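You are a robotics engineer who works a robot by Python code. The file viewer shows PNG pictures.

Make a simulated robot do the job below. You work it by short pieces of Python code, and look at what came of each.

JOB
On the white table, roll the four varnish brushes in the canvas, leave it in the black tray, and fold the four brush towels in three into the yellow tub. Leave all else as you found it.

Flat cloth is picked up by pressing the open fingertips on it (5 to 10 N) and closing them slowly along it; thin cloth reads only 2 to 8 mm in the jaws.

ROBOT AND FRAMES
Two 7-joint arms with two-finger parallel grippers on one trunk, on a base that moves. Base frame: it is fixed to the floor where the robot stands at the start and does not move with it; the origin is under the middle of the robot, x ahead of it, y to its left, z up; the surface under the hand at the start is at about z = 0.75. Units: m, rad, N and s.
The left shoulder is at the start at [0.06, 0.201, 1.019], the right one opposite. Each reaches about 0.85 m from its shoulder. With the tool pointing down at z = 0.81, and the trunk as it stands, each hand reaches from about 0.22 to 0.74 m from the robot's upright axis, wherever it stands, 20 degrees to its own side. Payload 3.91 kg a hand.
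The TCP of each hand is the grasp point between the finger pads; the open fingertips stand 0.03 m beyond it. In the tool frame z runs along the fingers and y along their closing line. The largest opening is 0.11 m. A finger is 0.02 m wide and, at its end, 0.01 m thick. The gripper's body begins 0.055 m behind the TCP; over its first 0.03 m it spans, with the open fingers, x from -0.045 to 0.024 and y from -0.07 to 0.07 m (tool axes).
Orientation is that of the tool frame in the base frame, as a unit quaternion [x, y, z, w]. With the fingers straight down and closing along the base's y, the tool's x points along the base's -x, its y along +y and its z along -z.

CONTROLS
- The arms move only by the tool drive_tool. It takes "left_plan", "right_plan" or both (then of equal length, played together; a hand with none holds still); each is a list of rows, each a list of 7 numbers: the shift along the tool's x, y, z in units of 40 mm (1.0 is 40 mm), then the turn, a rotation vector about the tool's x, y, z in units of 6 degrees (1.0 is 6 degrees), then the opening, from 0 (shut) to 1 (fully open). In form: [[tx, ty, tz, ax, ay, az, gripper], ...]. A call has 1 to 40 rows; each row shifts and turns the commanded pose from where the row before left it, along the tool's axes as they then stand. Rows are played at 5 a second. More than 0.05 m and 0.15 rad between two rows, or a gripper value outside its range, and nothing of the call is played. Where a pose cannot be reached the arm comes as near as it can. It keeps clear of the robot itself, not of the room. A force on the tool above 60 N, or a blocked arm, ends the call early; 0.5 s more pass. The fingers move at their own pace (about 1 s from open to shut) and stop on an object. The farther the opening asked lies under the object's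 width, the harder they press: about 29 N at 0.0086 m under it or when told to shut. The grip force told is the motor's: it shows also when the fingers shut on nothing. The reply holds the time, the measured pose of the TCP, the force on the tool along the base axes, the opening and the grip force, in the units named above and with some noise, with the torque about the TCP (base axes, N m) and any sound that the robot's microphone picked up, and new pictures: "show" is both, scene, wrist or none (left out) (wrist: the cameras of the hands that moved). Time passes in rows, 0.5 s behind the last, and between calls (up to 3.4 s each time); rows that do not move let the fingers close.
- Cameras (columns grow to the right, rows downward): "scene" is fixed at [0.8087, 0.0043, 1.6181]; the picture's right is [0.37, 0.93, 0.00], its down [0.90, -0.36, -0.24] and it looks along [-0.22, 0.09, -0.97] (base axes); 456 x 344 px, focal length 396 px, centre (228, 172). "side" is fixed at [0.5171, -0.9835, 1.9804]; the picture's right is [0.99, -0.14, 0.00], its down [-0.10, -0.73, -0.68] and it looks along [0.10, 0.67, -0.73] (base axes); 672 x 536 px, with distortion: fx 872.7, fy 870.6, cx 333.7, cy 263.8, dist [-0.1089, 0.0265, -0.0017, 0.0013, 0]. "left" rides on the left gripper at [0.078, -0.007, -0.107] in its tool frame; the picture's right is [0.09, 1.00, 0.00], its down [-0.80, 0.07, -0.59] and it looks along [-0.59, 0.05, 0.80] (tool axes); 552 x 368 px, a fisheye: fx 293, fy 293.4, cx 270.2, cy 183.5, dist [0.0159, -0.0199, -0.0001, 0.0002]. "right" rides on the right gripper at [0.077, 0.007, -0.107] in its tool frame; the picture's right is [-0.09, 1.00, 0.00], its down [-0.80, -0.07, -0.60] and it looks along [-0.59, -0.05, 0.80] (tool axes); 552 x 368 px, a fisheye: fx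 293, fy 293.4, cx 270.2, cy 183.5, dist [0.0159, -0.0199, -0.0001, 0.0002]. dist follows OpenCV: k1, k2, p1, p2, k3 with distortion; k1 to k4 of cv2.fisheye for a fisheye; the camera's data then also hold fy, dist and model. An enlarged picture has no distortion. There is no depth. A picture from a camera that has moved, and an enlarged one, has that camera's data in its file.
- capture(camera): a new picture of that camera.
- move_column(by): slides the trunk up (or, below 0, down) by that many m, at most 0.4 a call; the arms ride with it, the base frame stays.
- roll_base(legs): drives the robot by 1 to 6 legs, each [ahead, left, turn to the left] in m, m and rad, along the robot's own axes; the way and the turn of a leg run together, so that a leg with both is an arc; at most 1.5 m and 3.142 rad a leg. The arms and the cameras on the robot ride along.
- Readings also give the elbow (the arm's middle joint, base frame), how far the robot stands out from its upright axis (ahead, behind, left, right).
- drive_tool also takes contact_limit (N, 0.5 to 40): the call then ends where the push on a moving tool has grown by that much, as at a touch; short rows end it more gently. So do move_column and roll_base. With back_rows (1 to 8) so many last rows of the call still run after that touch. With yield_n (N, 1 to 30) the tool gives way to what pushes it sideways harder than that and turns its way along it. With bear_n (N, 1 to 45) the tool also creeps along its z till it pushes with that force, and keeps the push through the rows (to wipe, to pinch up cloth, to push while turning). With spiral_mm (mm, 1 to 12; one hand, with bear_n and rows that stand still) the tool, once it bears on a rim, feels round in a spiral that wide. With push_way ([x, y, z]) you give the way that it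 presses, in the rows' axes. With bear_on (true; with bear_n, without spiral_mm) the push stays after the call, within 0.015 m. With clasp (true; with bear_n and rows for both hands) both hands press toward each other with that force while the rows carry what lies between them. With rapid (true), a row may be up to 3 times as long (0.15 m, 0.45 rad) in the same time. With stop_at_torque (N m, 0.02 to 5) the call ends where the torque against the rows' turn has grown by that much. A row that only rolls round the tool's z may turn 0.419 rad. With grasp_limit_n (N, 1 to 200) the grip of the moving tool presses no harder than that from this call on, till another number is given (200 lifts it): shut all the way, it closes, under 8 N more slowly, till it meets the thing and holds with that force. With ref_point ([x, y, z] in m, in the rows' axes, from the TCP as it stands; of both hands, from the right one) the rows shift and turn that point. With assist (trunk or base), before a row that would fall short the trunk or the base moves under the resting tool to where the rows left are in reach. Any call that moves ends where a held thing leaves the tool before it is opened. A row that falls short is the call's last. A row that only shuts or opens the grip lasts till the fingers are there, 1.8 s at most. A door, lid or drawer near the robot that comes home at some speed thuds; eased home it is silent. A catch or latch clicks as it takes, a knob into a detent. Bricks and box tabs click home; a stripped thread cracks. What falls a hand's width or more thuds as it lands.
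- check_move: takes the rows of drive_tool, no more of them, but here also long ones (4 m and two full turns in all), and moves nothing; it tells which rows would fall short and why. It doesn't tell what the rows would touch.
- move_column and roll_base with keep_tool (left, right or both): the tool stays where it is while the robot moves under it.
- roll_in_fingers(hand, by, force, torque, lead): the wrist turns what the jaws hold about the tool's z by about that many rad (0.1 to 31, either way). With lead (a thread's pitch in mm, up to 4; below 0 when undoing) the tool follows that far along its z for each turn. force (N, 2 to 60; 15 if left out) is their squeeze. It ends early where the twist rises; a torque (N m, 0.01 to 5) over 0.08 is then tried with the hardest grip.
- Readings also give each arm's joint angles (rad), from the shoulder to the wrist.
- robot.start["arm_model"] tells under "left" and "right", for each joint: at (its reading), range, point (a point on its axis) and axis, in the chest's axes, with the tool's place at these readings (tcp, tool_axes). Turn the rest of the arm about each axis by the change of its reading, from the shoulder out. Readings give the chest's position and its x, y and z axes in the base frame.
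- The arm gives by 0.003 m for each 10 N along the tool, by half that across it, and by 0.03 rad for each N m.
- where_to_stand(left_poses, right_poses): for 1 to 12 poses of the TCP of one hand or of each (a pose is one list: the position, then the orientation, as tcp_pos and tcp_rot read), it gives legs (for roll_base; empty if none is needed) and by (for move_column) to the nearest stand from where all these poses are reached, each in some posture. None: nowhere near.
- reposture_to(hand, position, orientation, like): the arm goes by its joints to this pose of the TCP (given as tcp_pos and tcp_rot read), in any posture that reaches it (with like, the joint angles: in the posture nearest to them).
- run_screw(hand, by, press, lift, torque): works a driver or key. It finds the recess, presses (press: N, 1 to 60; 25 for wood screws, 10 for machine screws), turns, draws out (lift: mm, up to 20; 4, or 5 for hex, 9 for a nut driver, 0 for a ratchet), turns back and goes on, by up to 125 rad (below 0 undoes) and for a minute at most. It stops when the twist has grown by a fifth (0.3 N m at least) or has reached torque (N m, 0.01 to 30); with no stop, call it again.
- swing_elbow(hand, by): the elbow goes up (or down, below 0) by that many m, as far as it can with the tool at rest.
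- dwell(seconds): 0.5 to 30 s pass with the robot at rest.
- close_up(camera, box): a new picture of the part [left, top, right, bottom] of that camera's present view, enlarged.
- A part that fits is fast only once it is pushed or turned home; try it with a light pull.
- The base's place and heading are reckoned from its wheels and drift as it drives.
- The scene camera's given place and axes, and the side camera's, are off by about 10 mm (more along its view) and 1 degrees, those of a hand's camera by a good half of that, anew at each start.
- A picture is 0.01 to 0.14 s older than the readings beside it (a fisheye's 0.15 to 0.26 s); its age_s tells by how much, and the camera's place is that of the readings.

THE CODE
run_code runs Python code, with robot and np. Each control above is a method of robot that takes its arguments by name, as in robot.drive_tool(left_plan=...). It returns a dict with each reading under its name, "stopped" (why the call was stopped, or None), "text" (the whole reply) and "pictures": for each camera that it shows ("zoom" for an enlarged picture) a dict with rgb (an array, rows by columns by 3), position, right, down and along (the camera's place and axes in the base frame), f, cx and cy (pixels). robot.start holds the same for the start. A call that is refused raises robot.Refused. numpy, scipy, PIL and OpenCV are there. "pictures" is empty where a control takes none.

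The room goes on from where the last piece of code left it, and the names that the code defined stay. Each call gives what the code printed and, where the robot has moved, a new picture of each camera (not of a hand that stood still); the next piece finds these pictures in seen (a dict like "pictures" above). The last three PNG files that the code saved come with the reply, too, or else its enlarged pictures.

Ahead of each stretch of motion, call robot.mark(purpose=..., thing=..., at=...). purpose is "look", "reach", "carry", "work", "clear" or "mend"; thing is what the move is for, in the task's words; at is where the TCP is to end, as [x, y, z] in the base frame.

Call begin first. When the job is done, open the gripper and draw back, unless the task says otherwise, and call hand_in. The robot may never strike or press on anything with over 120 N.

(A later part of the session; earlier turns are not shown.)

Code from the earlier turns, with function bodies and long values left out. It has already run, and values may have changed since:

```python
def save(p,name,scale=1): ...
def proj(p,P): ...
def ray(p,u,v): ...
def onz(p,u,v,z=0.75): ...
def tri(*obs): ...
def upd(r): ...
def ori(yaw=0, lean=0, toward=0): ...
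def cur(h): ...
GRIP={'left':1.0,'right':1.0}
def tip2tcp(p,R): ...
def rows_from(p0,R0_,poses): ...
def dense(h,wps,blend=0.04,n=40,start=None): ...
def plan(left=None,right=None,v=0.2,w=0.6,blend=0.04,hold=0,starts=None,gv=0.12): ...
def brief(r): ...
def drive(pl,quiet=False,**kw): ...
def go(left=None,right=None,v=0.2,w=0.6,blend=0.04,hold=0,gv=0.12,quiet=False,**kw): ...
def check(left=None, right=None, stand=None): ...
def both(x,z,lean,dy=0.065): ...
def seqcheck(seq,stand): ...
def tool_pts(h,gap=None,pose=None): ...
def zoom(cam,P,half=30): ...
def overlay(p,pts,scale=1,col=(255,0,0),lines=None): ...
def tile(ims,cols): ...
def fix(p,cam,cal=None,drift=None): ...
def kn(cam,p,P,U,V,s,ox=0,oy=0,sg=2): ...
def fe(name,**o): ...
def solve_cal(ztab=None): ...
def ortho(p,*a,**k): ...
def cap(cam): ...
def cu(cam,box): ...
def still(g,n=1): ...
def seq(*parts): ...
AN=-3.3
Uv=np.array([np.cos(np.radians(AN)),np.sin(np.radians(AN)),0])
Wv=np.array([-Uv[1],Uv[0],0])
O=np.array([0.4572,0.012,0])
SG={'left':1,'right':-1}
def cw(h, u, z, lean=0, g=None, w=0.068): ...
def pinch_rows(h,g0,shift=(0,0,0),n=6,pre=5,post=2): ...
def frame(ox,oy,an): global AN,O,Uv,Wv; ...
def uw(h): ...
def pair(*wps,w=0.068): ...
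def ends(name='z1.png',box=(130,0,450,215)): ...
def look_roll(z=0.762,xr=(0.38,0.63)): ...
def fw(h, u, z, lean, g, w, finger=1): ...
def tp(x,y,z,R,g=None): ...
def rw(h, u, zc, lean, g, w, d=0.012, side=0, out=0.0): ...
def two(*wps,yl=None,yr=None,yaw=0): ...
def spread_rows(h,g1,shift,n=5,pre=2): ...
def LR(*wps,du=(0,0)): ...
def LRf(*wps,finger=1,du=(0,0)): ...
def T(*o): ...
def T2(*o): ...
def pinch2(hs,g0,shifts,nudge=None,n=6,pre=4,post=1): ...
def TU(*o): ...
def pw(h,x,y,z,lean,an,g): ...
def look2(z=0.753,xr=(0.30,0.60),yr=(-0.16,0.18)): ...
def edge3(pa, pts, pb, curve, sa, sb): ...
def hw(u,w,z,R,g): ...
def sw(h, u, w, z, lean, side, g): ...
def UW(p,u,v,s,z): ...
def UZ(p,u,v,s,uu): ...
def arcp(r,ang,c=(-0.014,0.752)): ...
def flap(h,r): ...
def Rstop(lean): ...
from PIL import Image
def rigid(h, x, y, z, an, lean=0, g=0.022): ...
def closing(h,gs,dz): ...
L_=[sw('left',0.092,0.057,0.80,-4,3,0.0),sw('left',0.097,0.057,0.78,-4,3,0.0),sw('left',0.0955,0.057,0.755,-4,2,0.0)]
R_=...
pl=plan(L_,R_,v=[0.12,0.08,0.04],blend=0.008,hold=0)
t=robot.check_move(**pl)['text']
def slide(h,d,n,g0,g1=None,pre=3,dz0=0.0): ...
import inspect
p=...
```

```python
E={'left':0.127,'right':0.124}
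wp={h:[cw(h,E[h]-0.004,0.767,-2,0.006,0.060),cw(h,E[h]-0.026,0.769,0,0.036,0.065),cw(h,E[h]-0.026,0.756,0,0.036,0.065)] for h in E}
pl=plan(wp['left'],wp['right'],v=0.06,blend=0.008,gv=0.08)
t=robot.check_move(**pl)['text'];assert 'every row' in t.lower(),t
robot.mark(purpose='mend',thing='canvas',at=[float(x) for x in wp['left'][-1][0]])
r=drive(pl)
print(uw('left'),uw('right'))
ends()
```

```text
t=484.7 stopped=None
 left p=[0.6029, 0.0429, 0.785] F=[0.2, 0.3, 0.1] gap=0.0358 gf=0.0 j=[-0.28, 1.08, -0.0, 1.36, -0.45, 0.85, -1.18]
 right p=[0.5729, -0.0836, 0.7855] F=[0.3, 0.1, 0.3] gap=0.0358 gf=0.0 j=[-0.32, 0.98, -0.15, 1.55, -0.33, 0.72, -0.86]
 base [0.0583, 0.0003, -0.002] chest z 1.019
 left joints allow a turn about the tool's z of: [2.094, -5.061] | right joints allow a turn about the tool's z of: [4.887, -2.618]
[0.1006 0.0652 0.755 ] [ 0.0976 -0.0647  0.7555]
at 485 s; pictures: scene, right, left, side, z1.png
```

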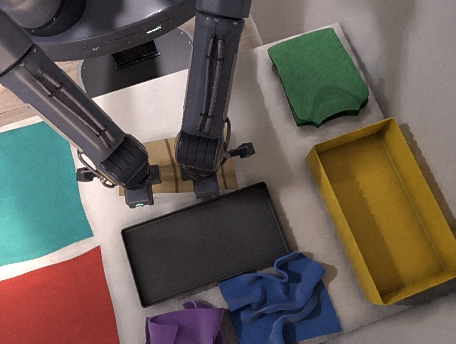

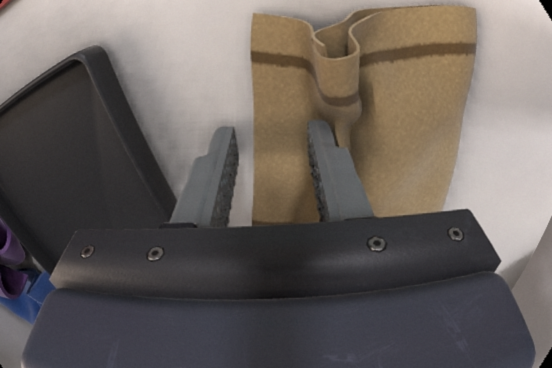

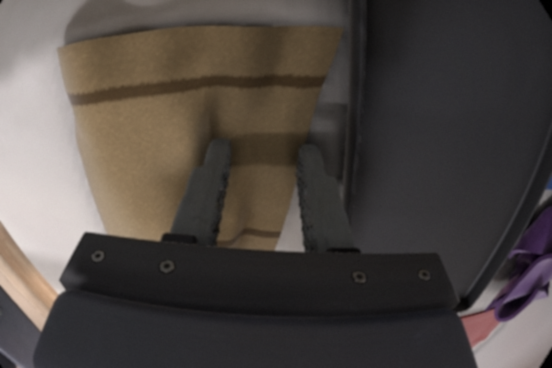

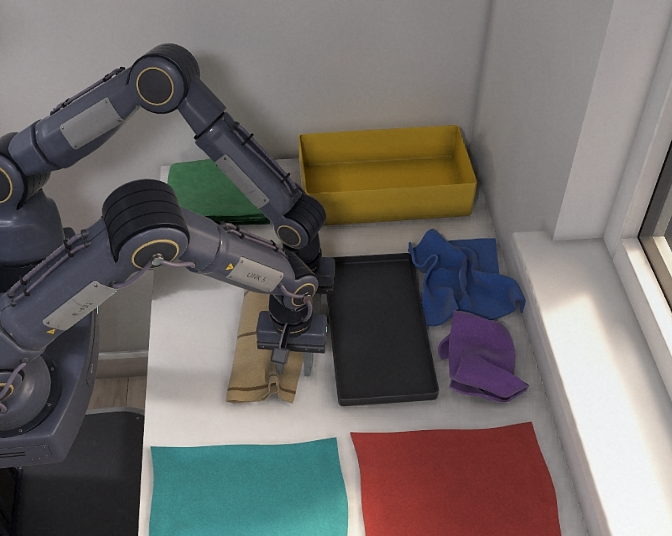

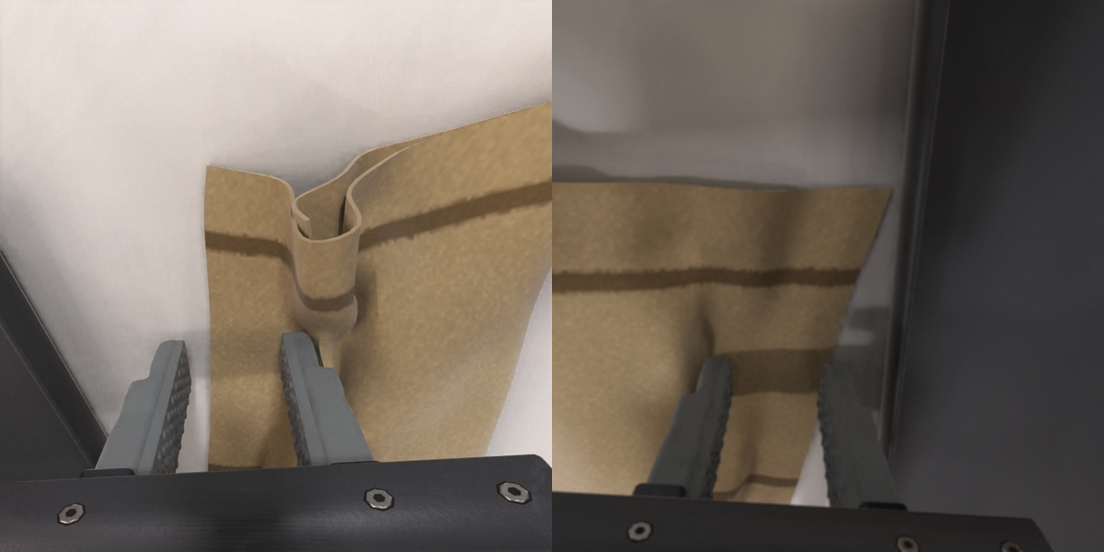

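```python
robot.mark(purpose='mend',thing='canvas',at=[float(x) for x in cur('left')[0]-0.02*Uv])
r=drive(pinch2(('left','right'),0.036,{h:-0.018*Uv for h in ('left','right')},nudge={'left':-0.003*Uv}),bear_n=7.5)
GRIP.update(left=0,right=0)
print(uw('left'),uw('right'))
ends()
```

```text
t=487.1 stopped=None
 left p=[0.5835, 0.0464, 0.7825] F=[1.7, 0.0, 8.3] gap=0.0022 gf=29.2 j=[-0.29, 1.05, -0.01, 1.45, -0.46, 0.79, -1.15]
 right p=[0.5569, -0.0795, 0.7813] F=[2.0, -0.3, 6.7] gap=0.0024 gf=28.3 j=[-0.35, 0.97, -0.16, 1.61, -0.34, 0.67, -0.83]
 base [0.0584, 0.0003, -0.002] chest z 1.019
 left joints allow a turn about the tool's z of: [2.094, -5.061] | right joints allow a turn about the tool's z of: [4.887, -2.618]
[0.081  0.0646 0.7525] [ 0.0812 -0.064   0.7513]
at 487 s; pictures: scene, right, left, side, z1.png
```

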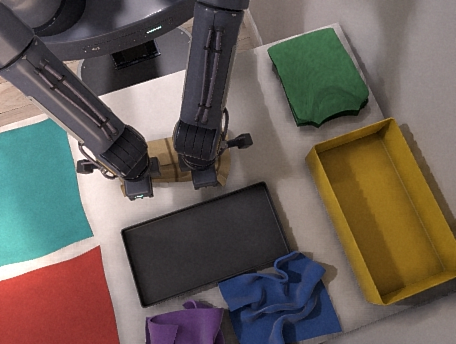

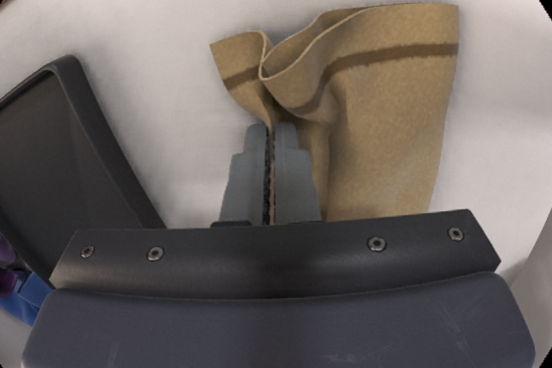

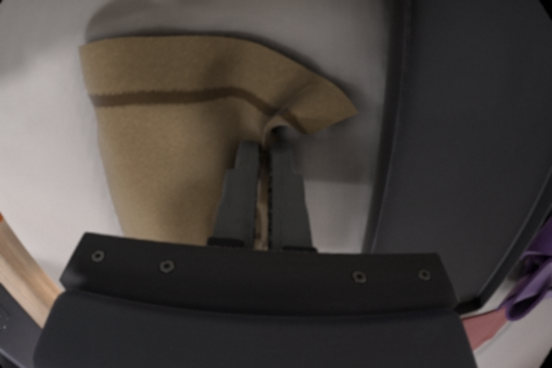

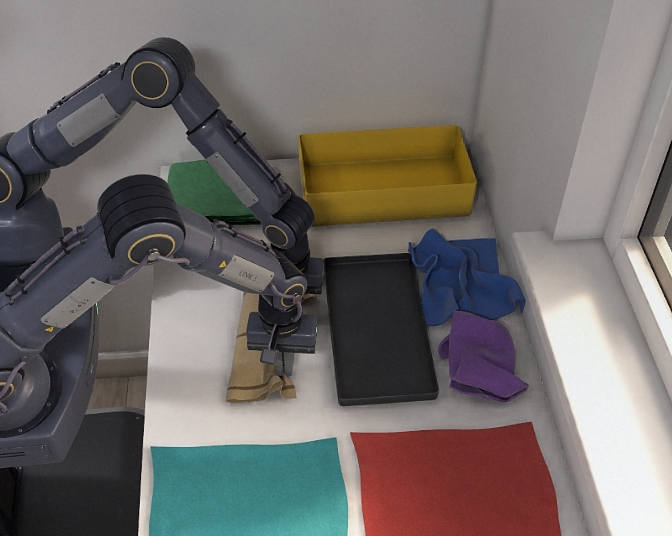

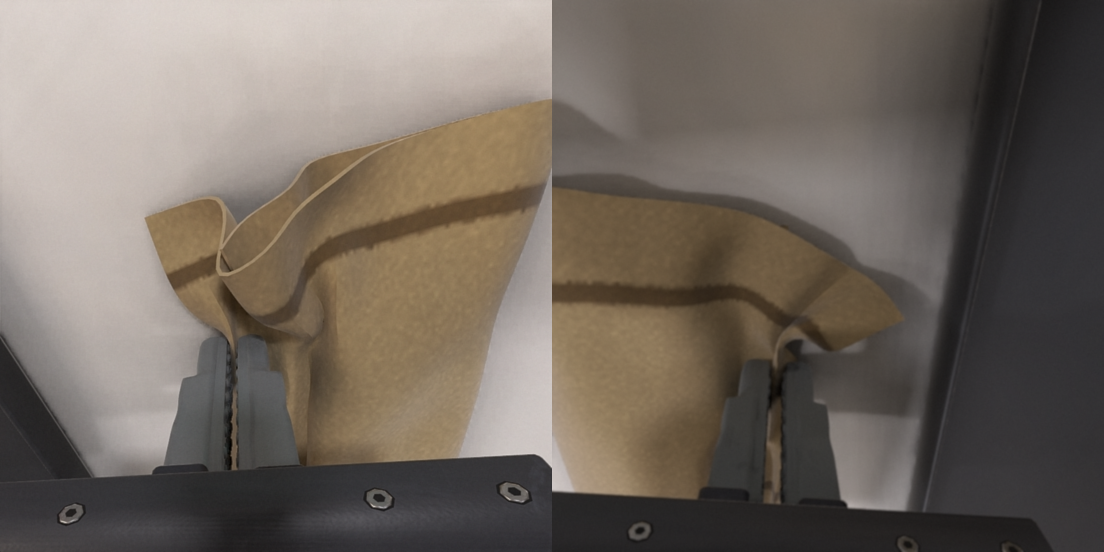

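```python
path=[(0.078,0.785),(0.055,0.825),(0.0,0.852),(-0.06,0.842),(-0.10,0.805)]
wp={h:[cw(h,u,z,0,0.0,0.0645) for u,z in path] for h in E}
pl=plan(wp['left'],wp['right'],v=0.12,blend=0.03)
t=robot.check_move(**pl)['text'];assert 'every row' in t.lower(),t
robot.mark(purpose='mend',thing='canvas',at=[float(x) for x in wp['left'][-1][0]])
r=drive(pl)
print(uw('left'),uw('right'))
look2(0.756,(0.33,0.63),(-0.18,0.18))
```

```text
t=490.0 stopped=None
 left p=[0.4054, 0.0845, 0.8326] F=[0.1, -0.6, 0.0] gap=0.0022 gf=29.1 j=[-0.44, 0.64, -0.06, 2.15, -0.55, 0.56, -0.89]
 right p=[0.3785, -0.043, 0.8335] F=[0.4, 0.4, -0.1] gap=0.0024 gf=29.4 j=[-0.69, 0.68, -0.18, 2.18, -0.39, 0.51, -0.45]
 base [0.0583, 0.0003, -0.002] chest z 1.019
 left joints allow a turn about the tool's z of: [2.618, -5.236] | right joints allow a turn about the tool's z of: [4.887, -3.142]
[-0.1015  0.0648  0.8026] [-0.1011 -0.0654  0.8035]
at 490 s; pictures: scene, right, left, side, o1.png, z1.png
```

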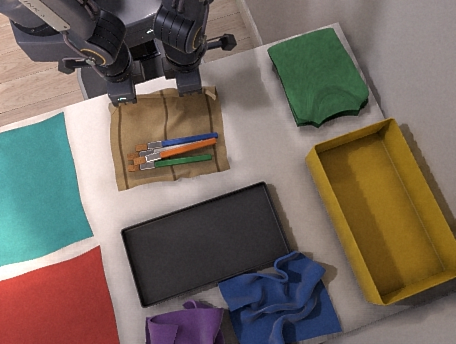

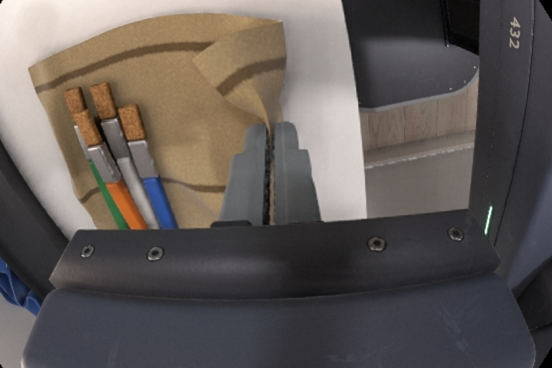

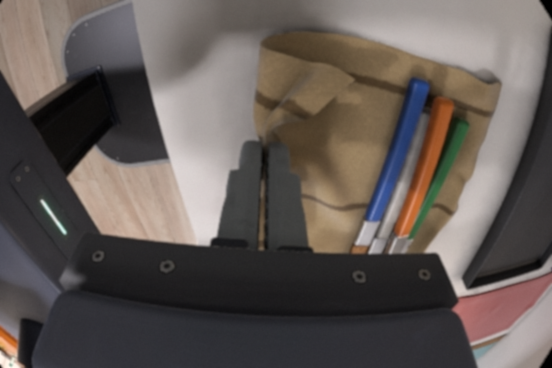

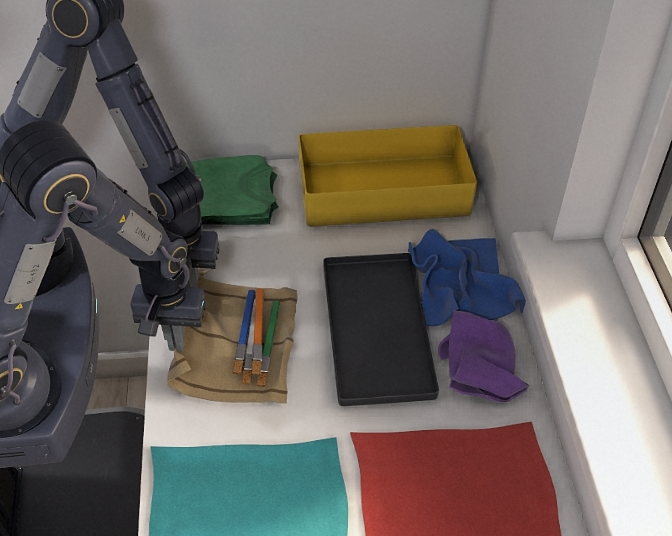

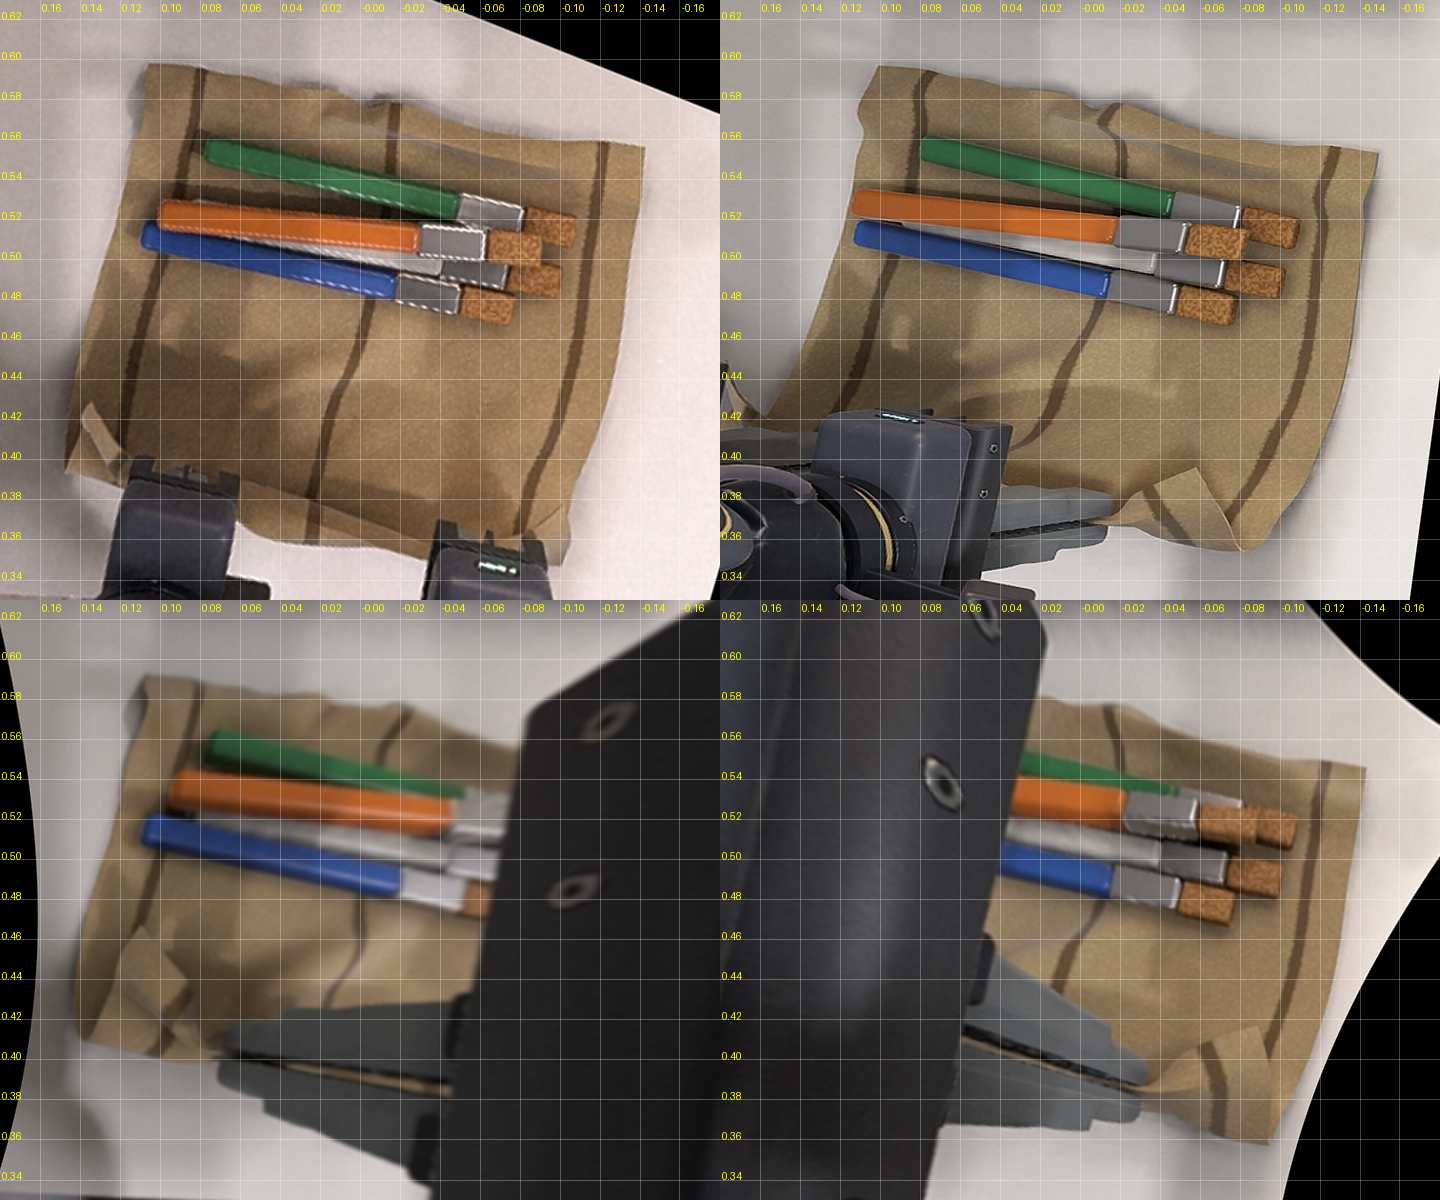

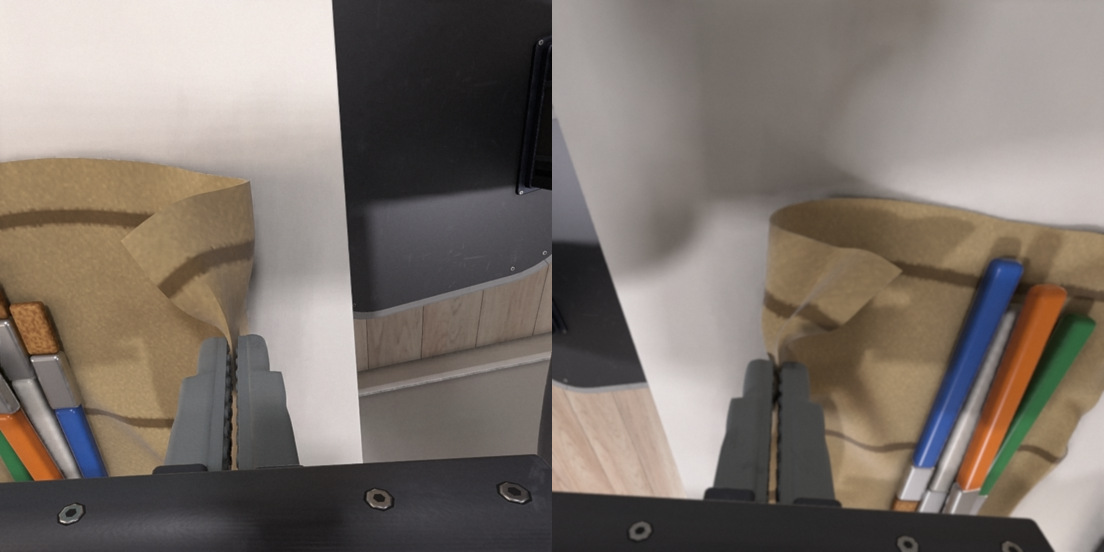

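```python
zs=cu('scene',[100,75,240,200]);zd=cu('side',[160,270,310,415])
save(zs,'a.png',1.6);save(zd,'b.png',1.6);print(zs['rgb'].shape,zd['rgb'].shape)
zl=cu('left',[360,50,530,260]);zr=cu('right',[10,30,190,240])
tile([Image.fromarray(zr['rgb']),Image.fromarray(zl['rgb'])],2).save('c.png')
```

```text
(344, 456, 3) (538, 672, 3)
at 490 s; pictures: a.png, b.png, c.png
```

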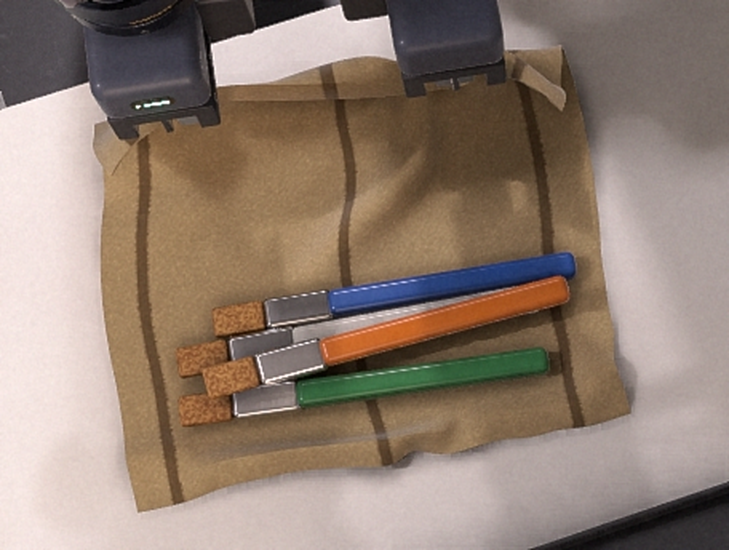

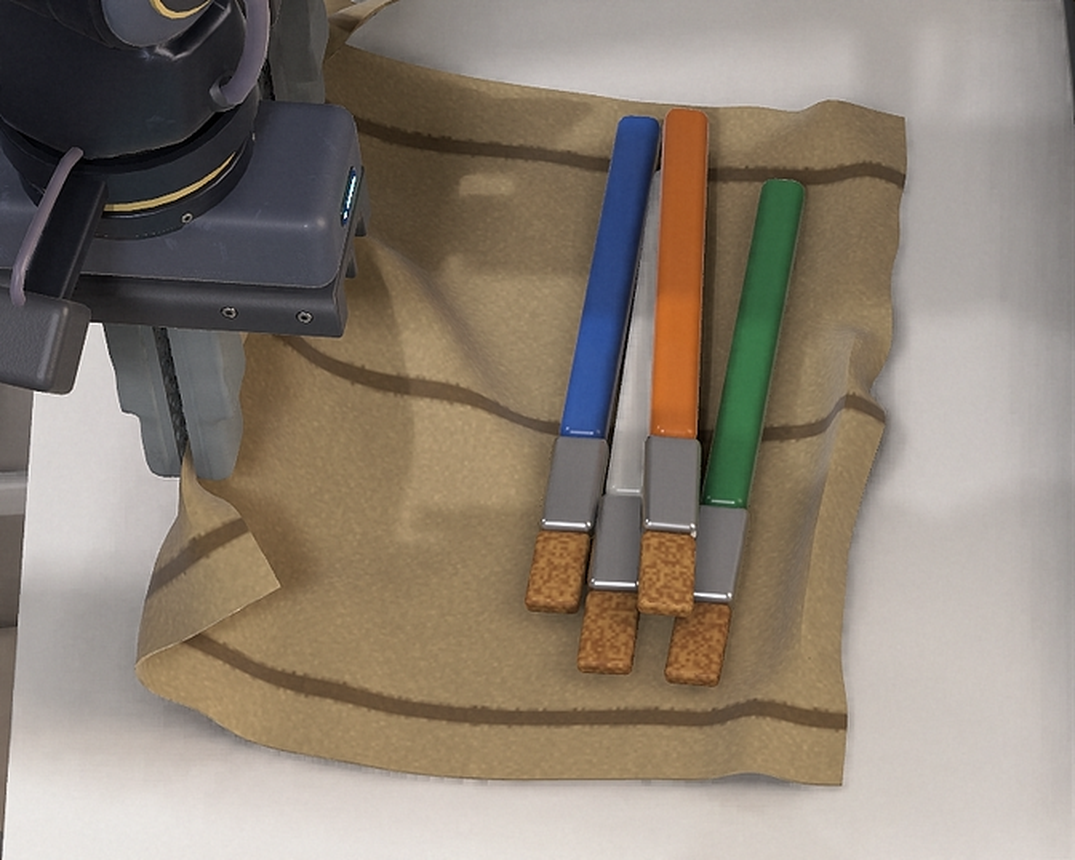

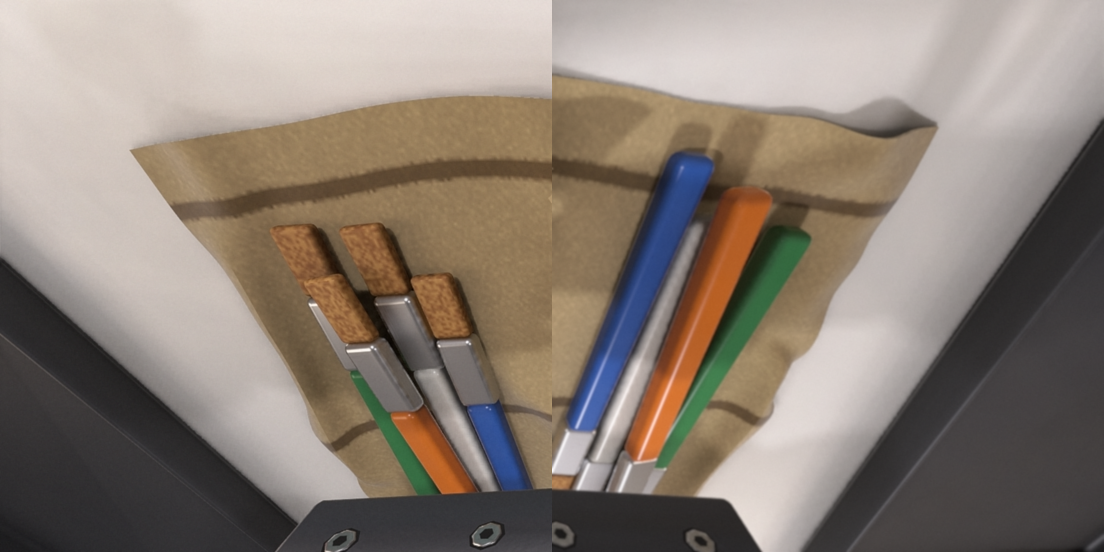

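```python
wp={h:[cw(h,-0.114,0.778,0,0.0,0.0645),cw(h,-0.119,0.757,0,0.0,0.0645)] for h in E}
pl=plan(wp['left'],wp['right'],v=0.08,blend=0.02)
robot.mark(purpose='mend',thing='canvas',at=[float(x) for x in wp['left'][-1][0]])
r=drive(pl,quiet=True)
L=[cw('left',-0.119,0.759,0,0.022,0.0645),cw('left',-0.119,0.80,0,0.022,0.07),cw('left',-0.02,0.80,0,0.006,0.125),cw('left',0.007,0.785,0,0.006,0.129)]
Rr=[cw('right',-0.119,0.759,0,0.022,0.0645),cw('right',-0.119,0.80,0,0.022,0.0645),cw('right',0.02,0.81,3,0.006,0.062),cw('right',0.072,0.795,5,0.0,0.06)]
pl=plan(L,Rr,v=[0.05,0.1,0.2,0.15],blend=0.02,gv=0.05)
t=robot.check_move(**pl)['text'];assert 'every row' in t.lower(),t
robot.mark(purpose='reach',thing='varnish brushes',at=[float(x) for x in L[-1][0]])
r=drive(pl)
print(uw('left'),uw('right'))
look2(0.756,(0.33,0.63),(-0.18,0.18))
```

```text
t=496.1 stopped=None
 left p=[0.5244, 0.1247, 0.8126] F=[0.2, 0.2, 0.0] gap=0.0052 gf=0.0 j=[-0.19, 0.8, -0.02, 1.78, -0.54, 0.71, -1.16]
 right p=[0.5517, -0.074, 0.8245] F=[0.2, -0.2, 0.1] gap=0.0000 gf=23.0 j=[-0.3, 0.9, -0.06, 1.55, -0.32, 0.89, -0.85]
 base [0.0583, 0.0003, -0.002] chest z 1.019
 left joints allow a turn about the tool's z of: [2.269, -5.411] | right joints allow a turn about the tool's z of: [4.712, -2.618]
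[0.0067 0.129  0.7826] [ 0.072  -0.0599  0.7946]
at 496 s; pictures: scene, right, left, side, o1.png, z1.png
```

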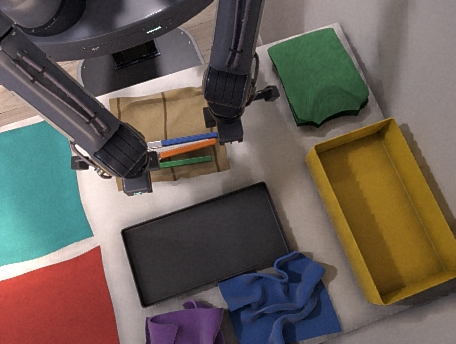

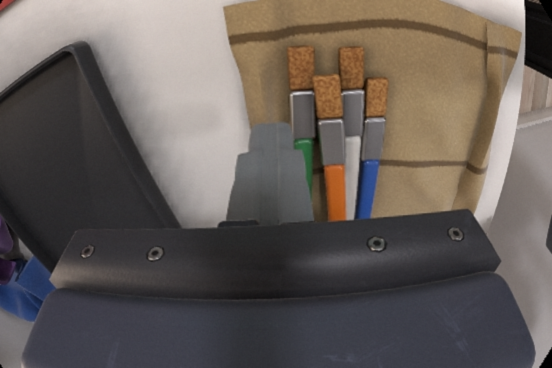

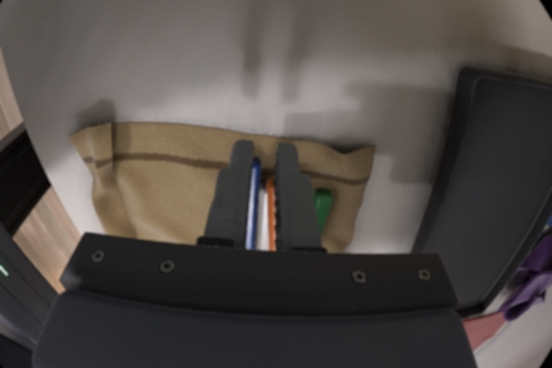

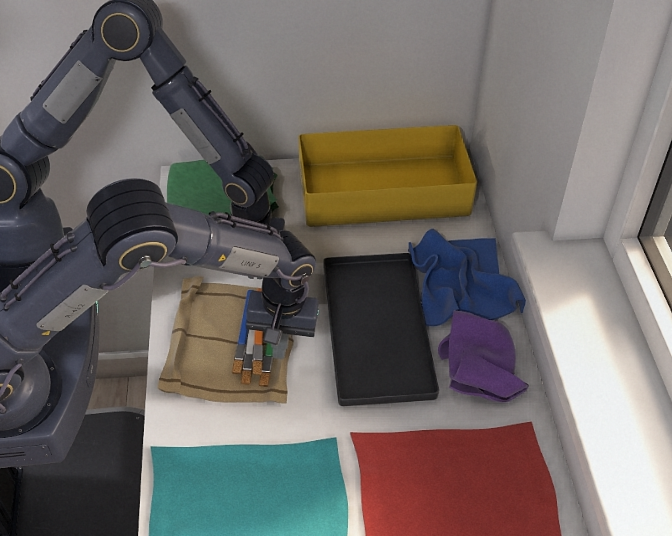

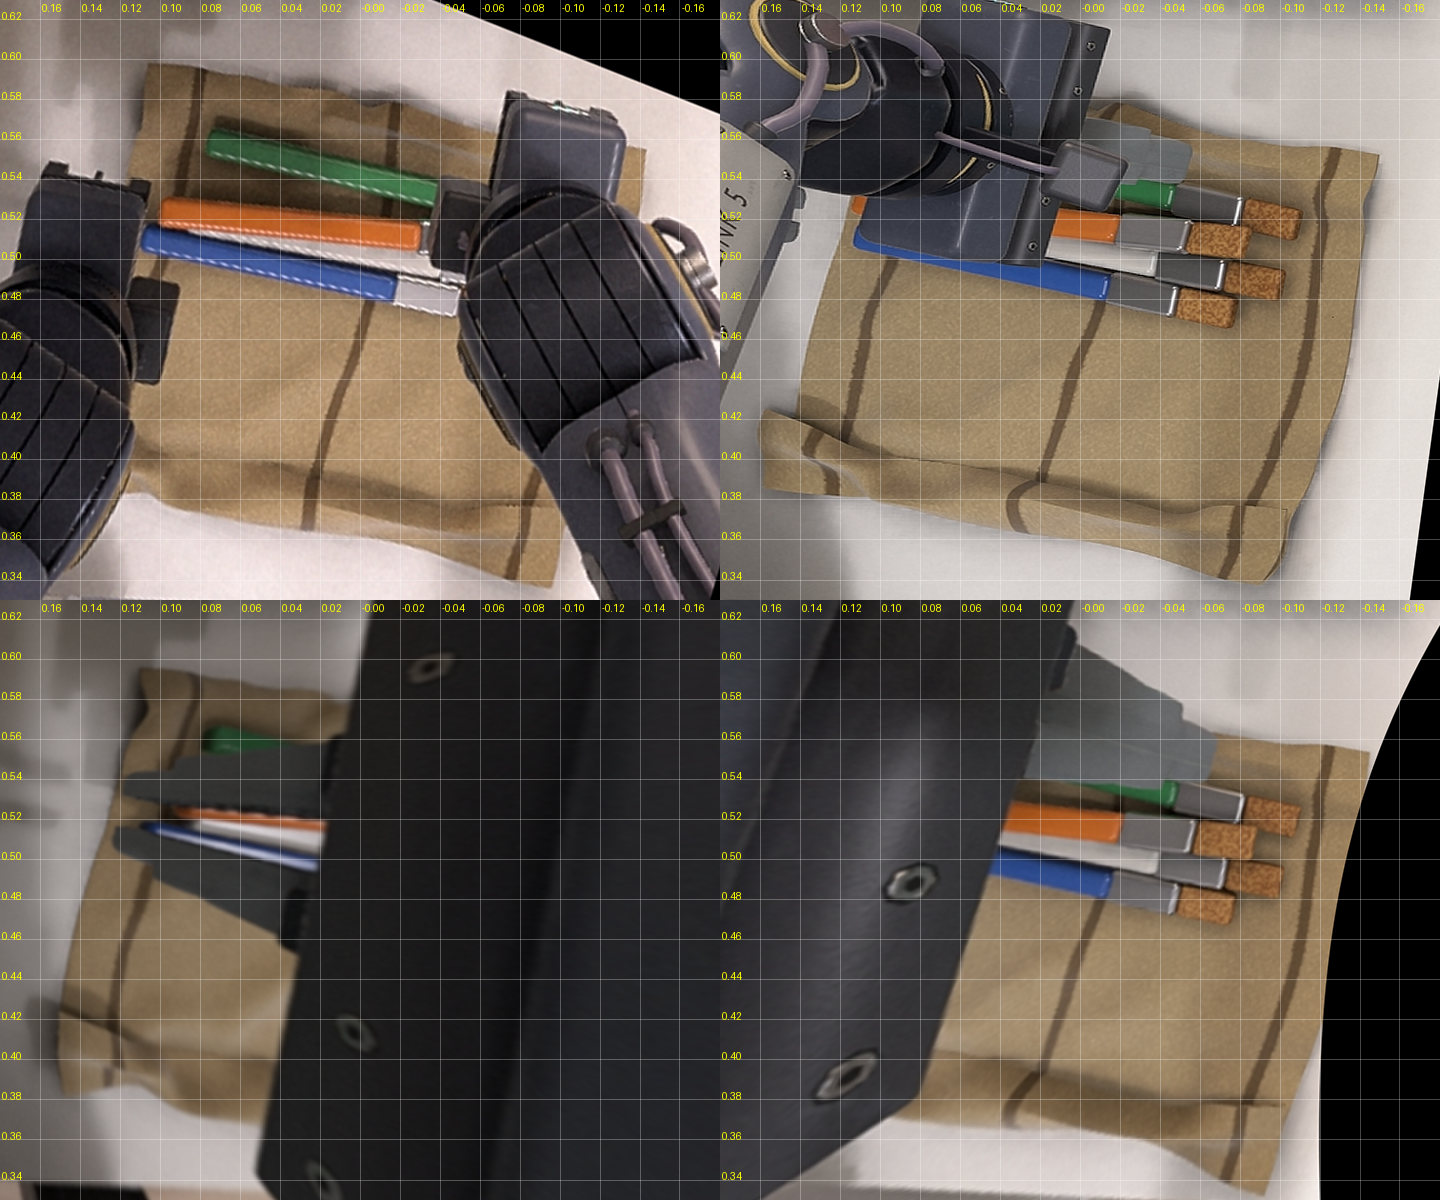

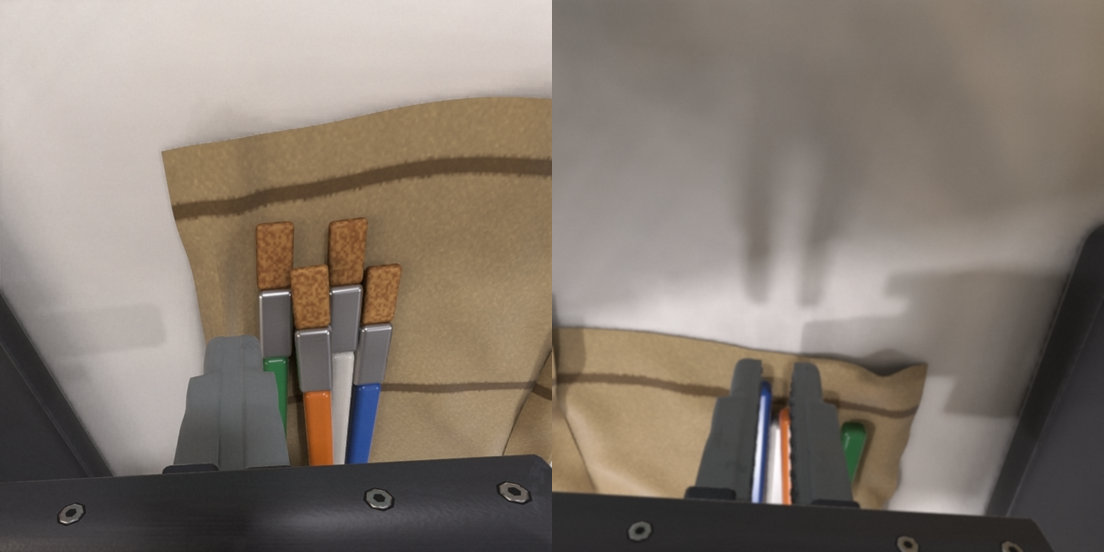

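```python
L=[cw('left',0.007,0.7575,0,0.0052,0.129),cw('left',0.007,0.7565,0,0.0052,0.0995),cw('left',0.007,0.758,0,0.0052,0.106),cw('left',0.02,0.79,0,0.0052,0.112),cw('left',0.070,0.795,5,0.0,0.062)]
pl=plan(L,None,v=[0.07,0.03,0.05,0.12,0.15],blend=0.004)
t=robot.check_move(**pl)['text'];assert 'every row' in t.lower(),t
robot.mark(purpose='work',thing='varnish brushes',at=[float(x) for x in L[1][0]])
r=drive(pl)
print(uw('left'),uw('right'))
look2(0.756,(0.33,0.63),(-0.18,0.18))
```

```text
t=499.1 stopped=None
 left p=[0.5743, 0.0442, 0.8249] F=[0.1, 0.7, 0.3] gap=0.0000 gf=20.9 j=[-0.28, 0.99, 0.06, 1.41, -0.45, 1.0, -1.16]
 right p=[0.5516, -0.0741, 0.8246] F=[0.1, -0.1, 0.0] gap=0.0000 gf=22.8 j=[-0.3, 0.9, -0.06, 1.55, -0.32, 0.89, -0.85]
 base [0.0583, 0.0004, -0.002] chest z 1.019
 left joints allow a turn about the tool's z of: [2.094, -2.618]
[0.0698 0.0606 0.795 ] [ 0.0721 -0.06    0.7947]
at 499 s; pictures: scene, left, side, o1.png, z1.png
```

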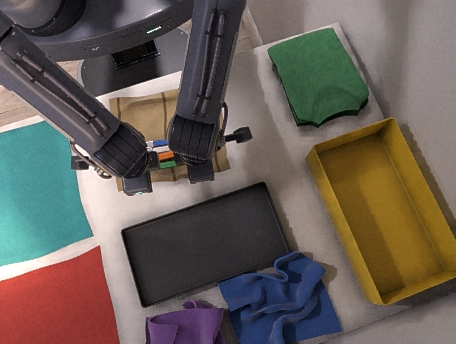

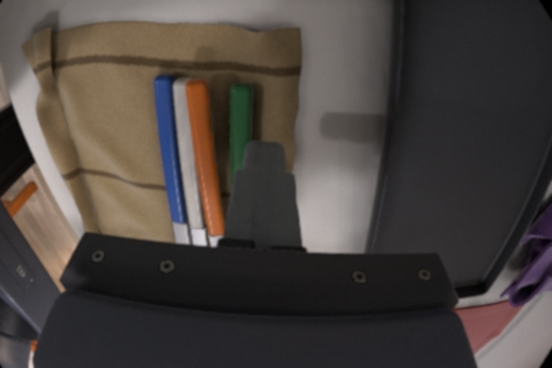

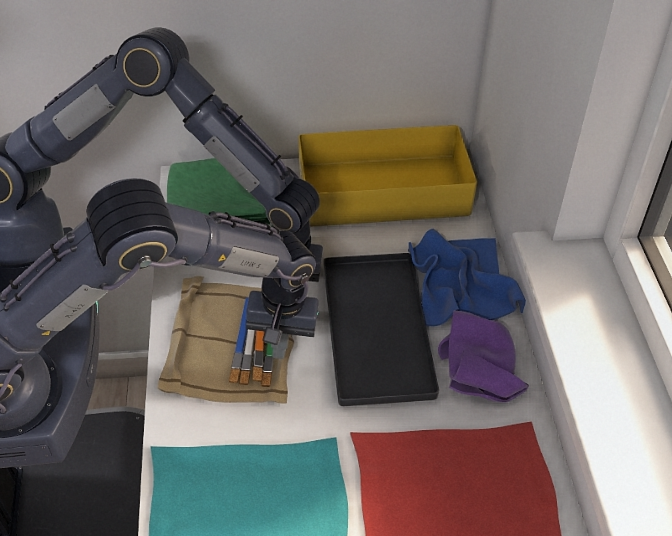

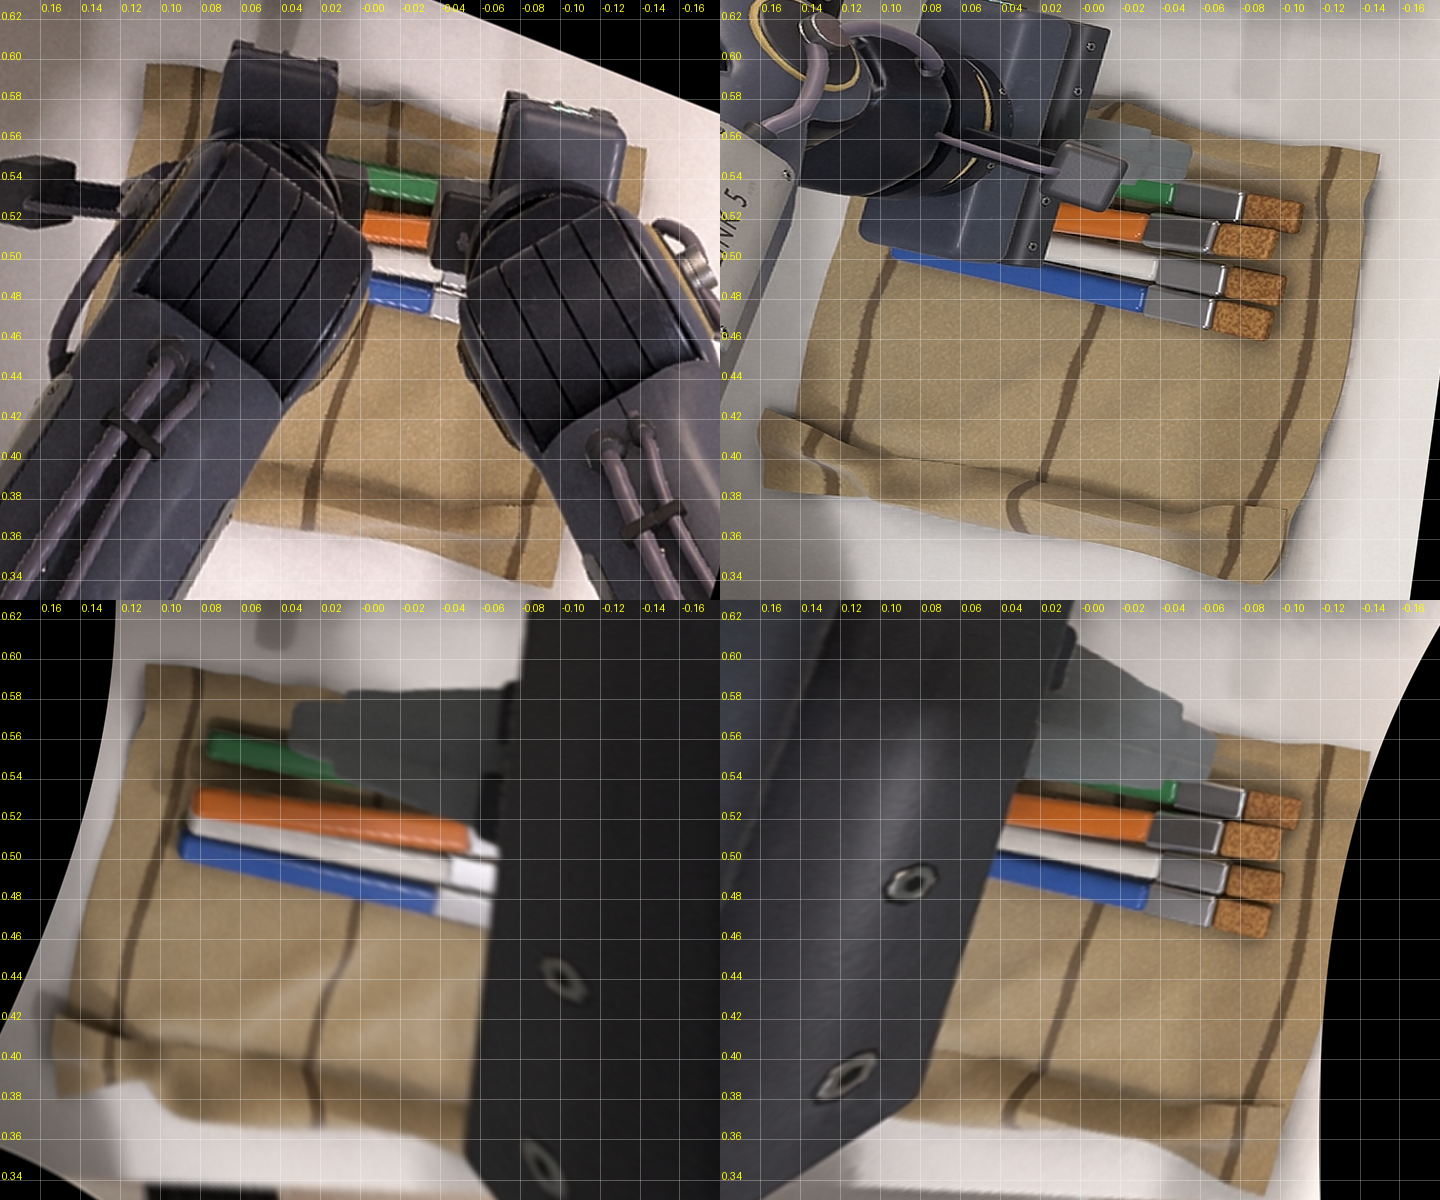

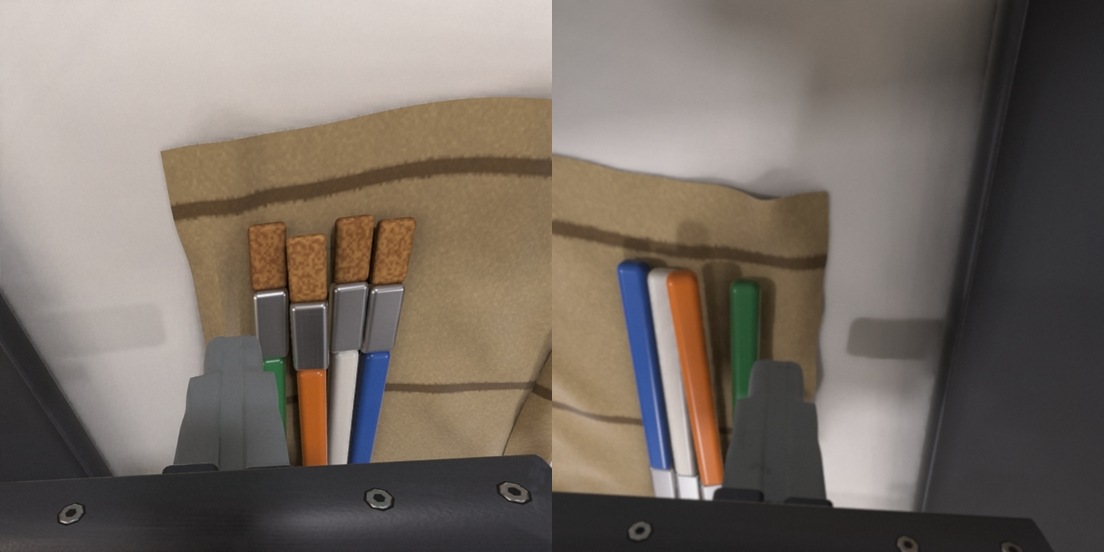

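```python
zl=cu('left',[130,55,290,250]);zr=cu('right',[260,30,420,225]);zd=cu('side',[215,315,300,400])
save(zl,'a.png',2);save(zr,'b.png',2);save(zd,'c.png',1.5);print(zl['rgb'].shape,zr['rgb'].shape,zd['rgb'].shape)
```

```text
(552, 552, 3) (552, 552, 3) (538, 672, 3)
at 499 s; pictures: a.png, b.png, c.png
```

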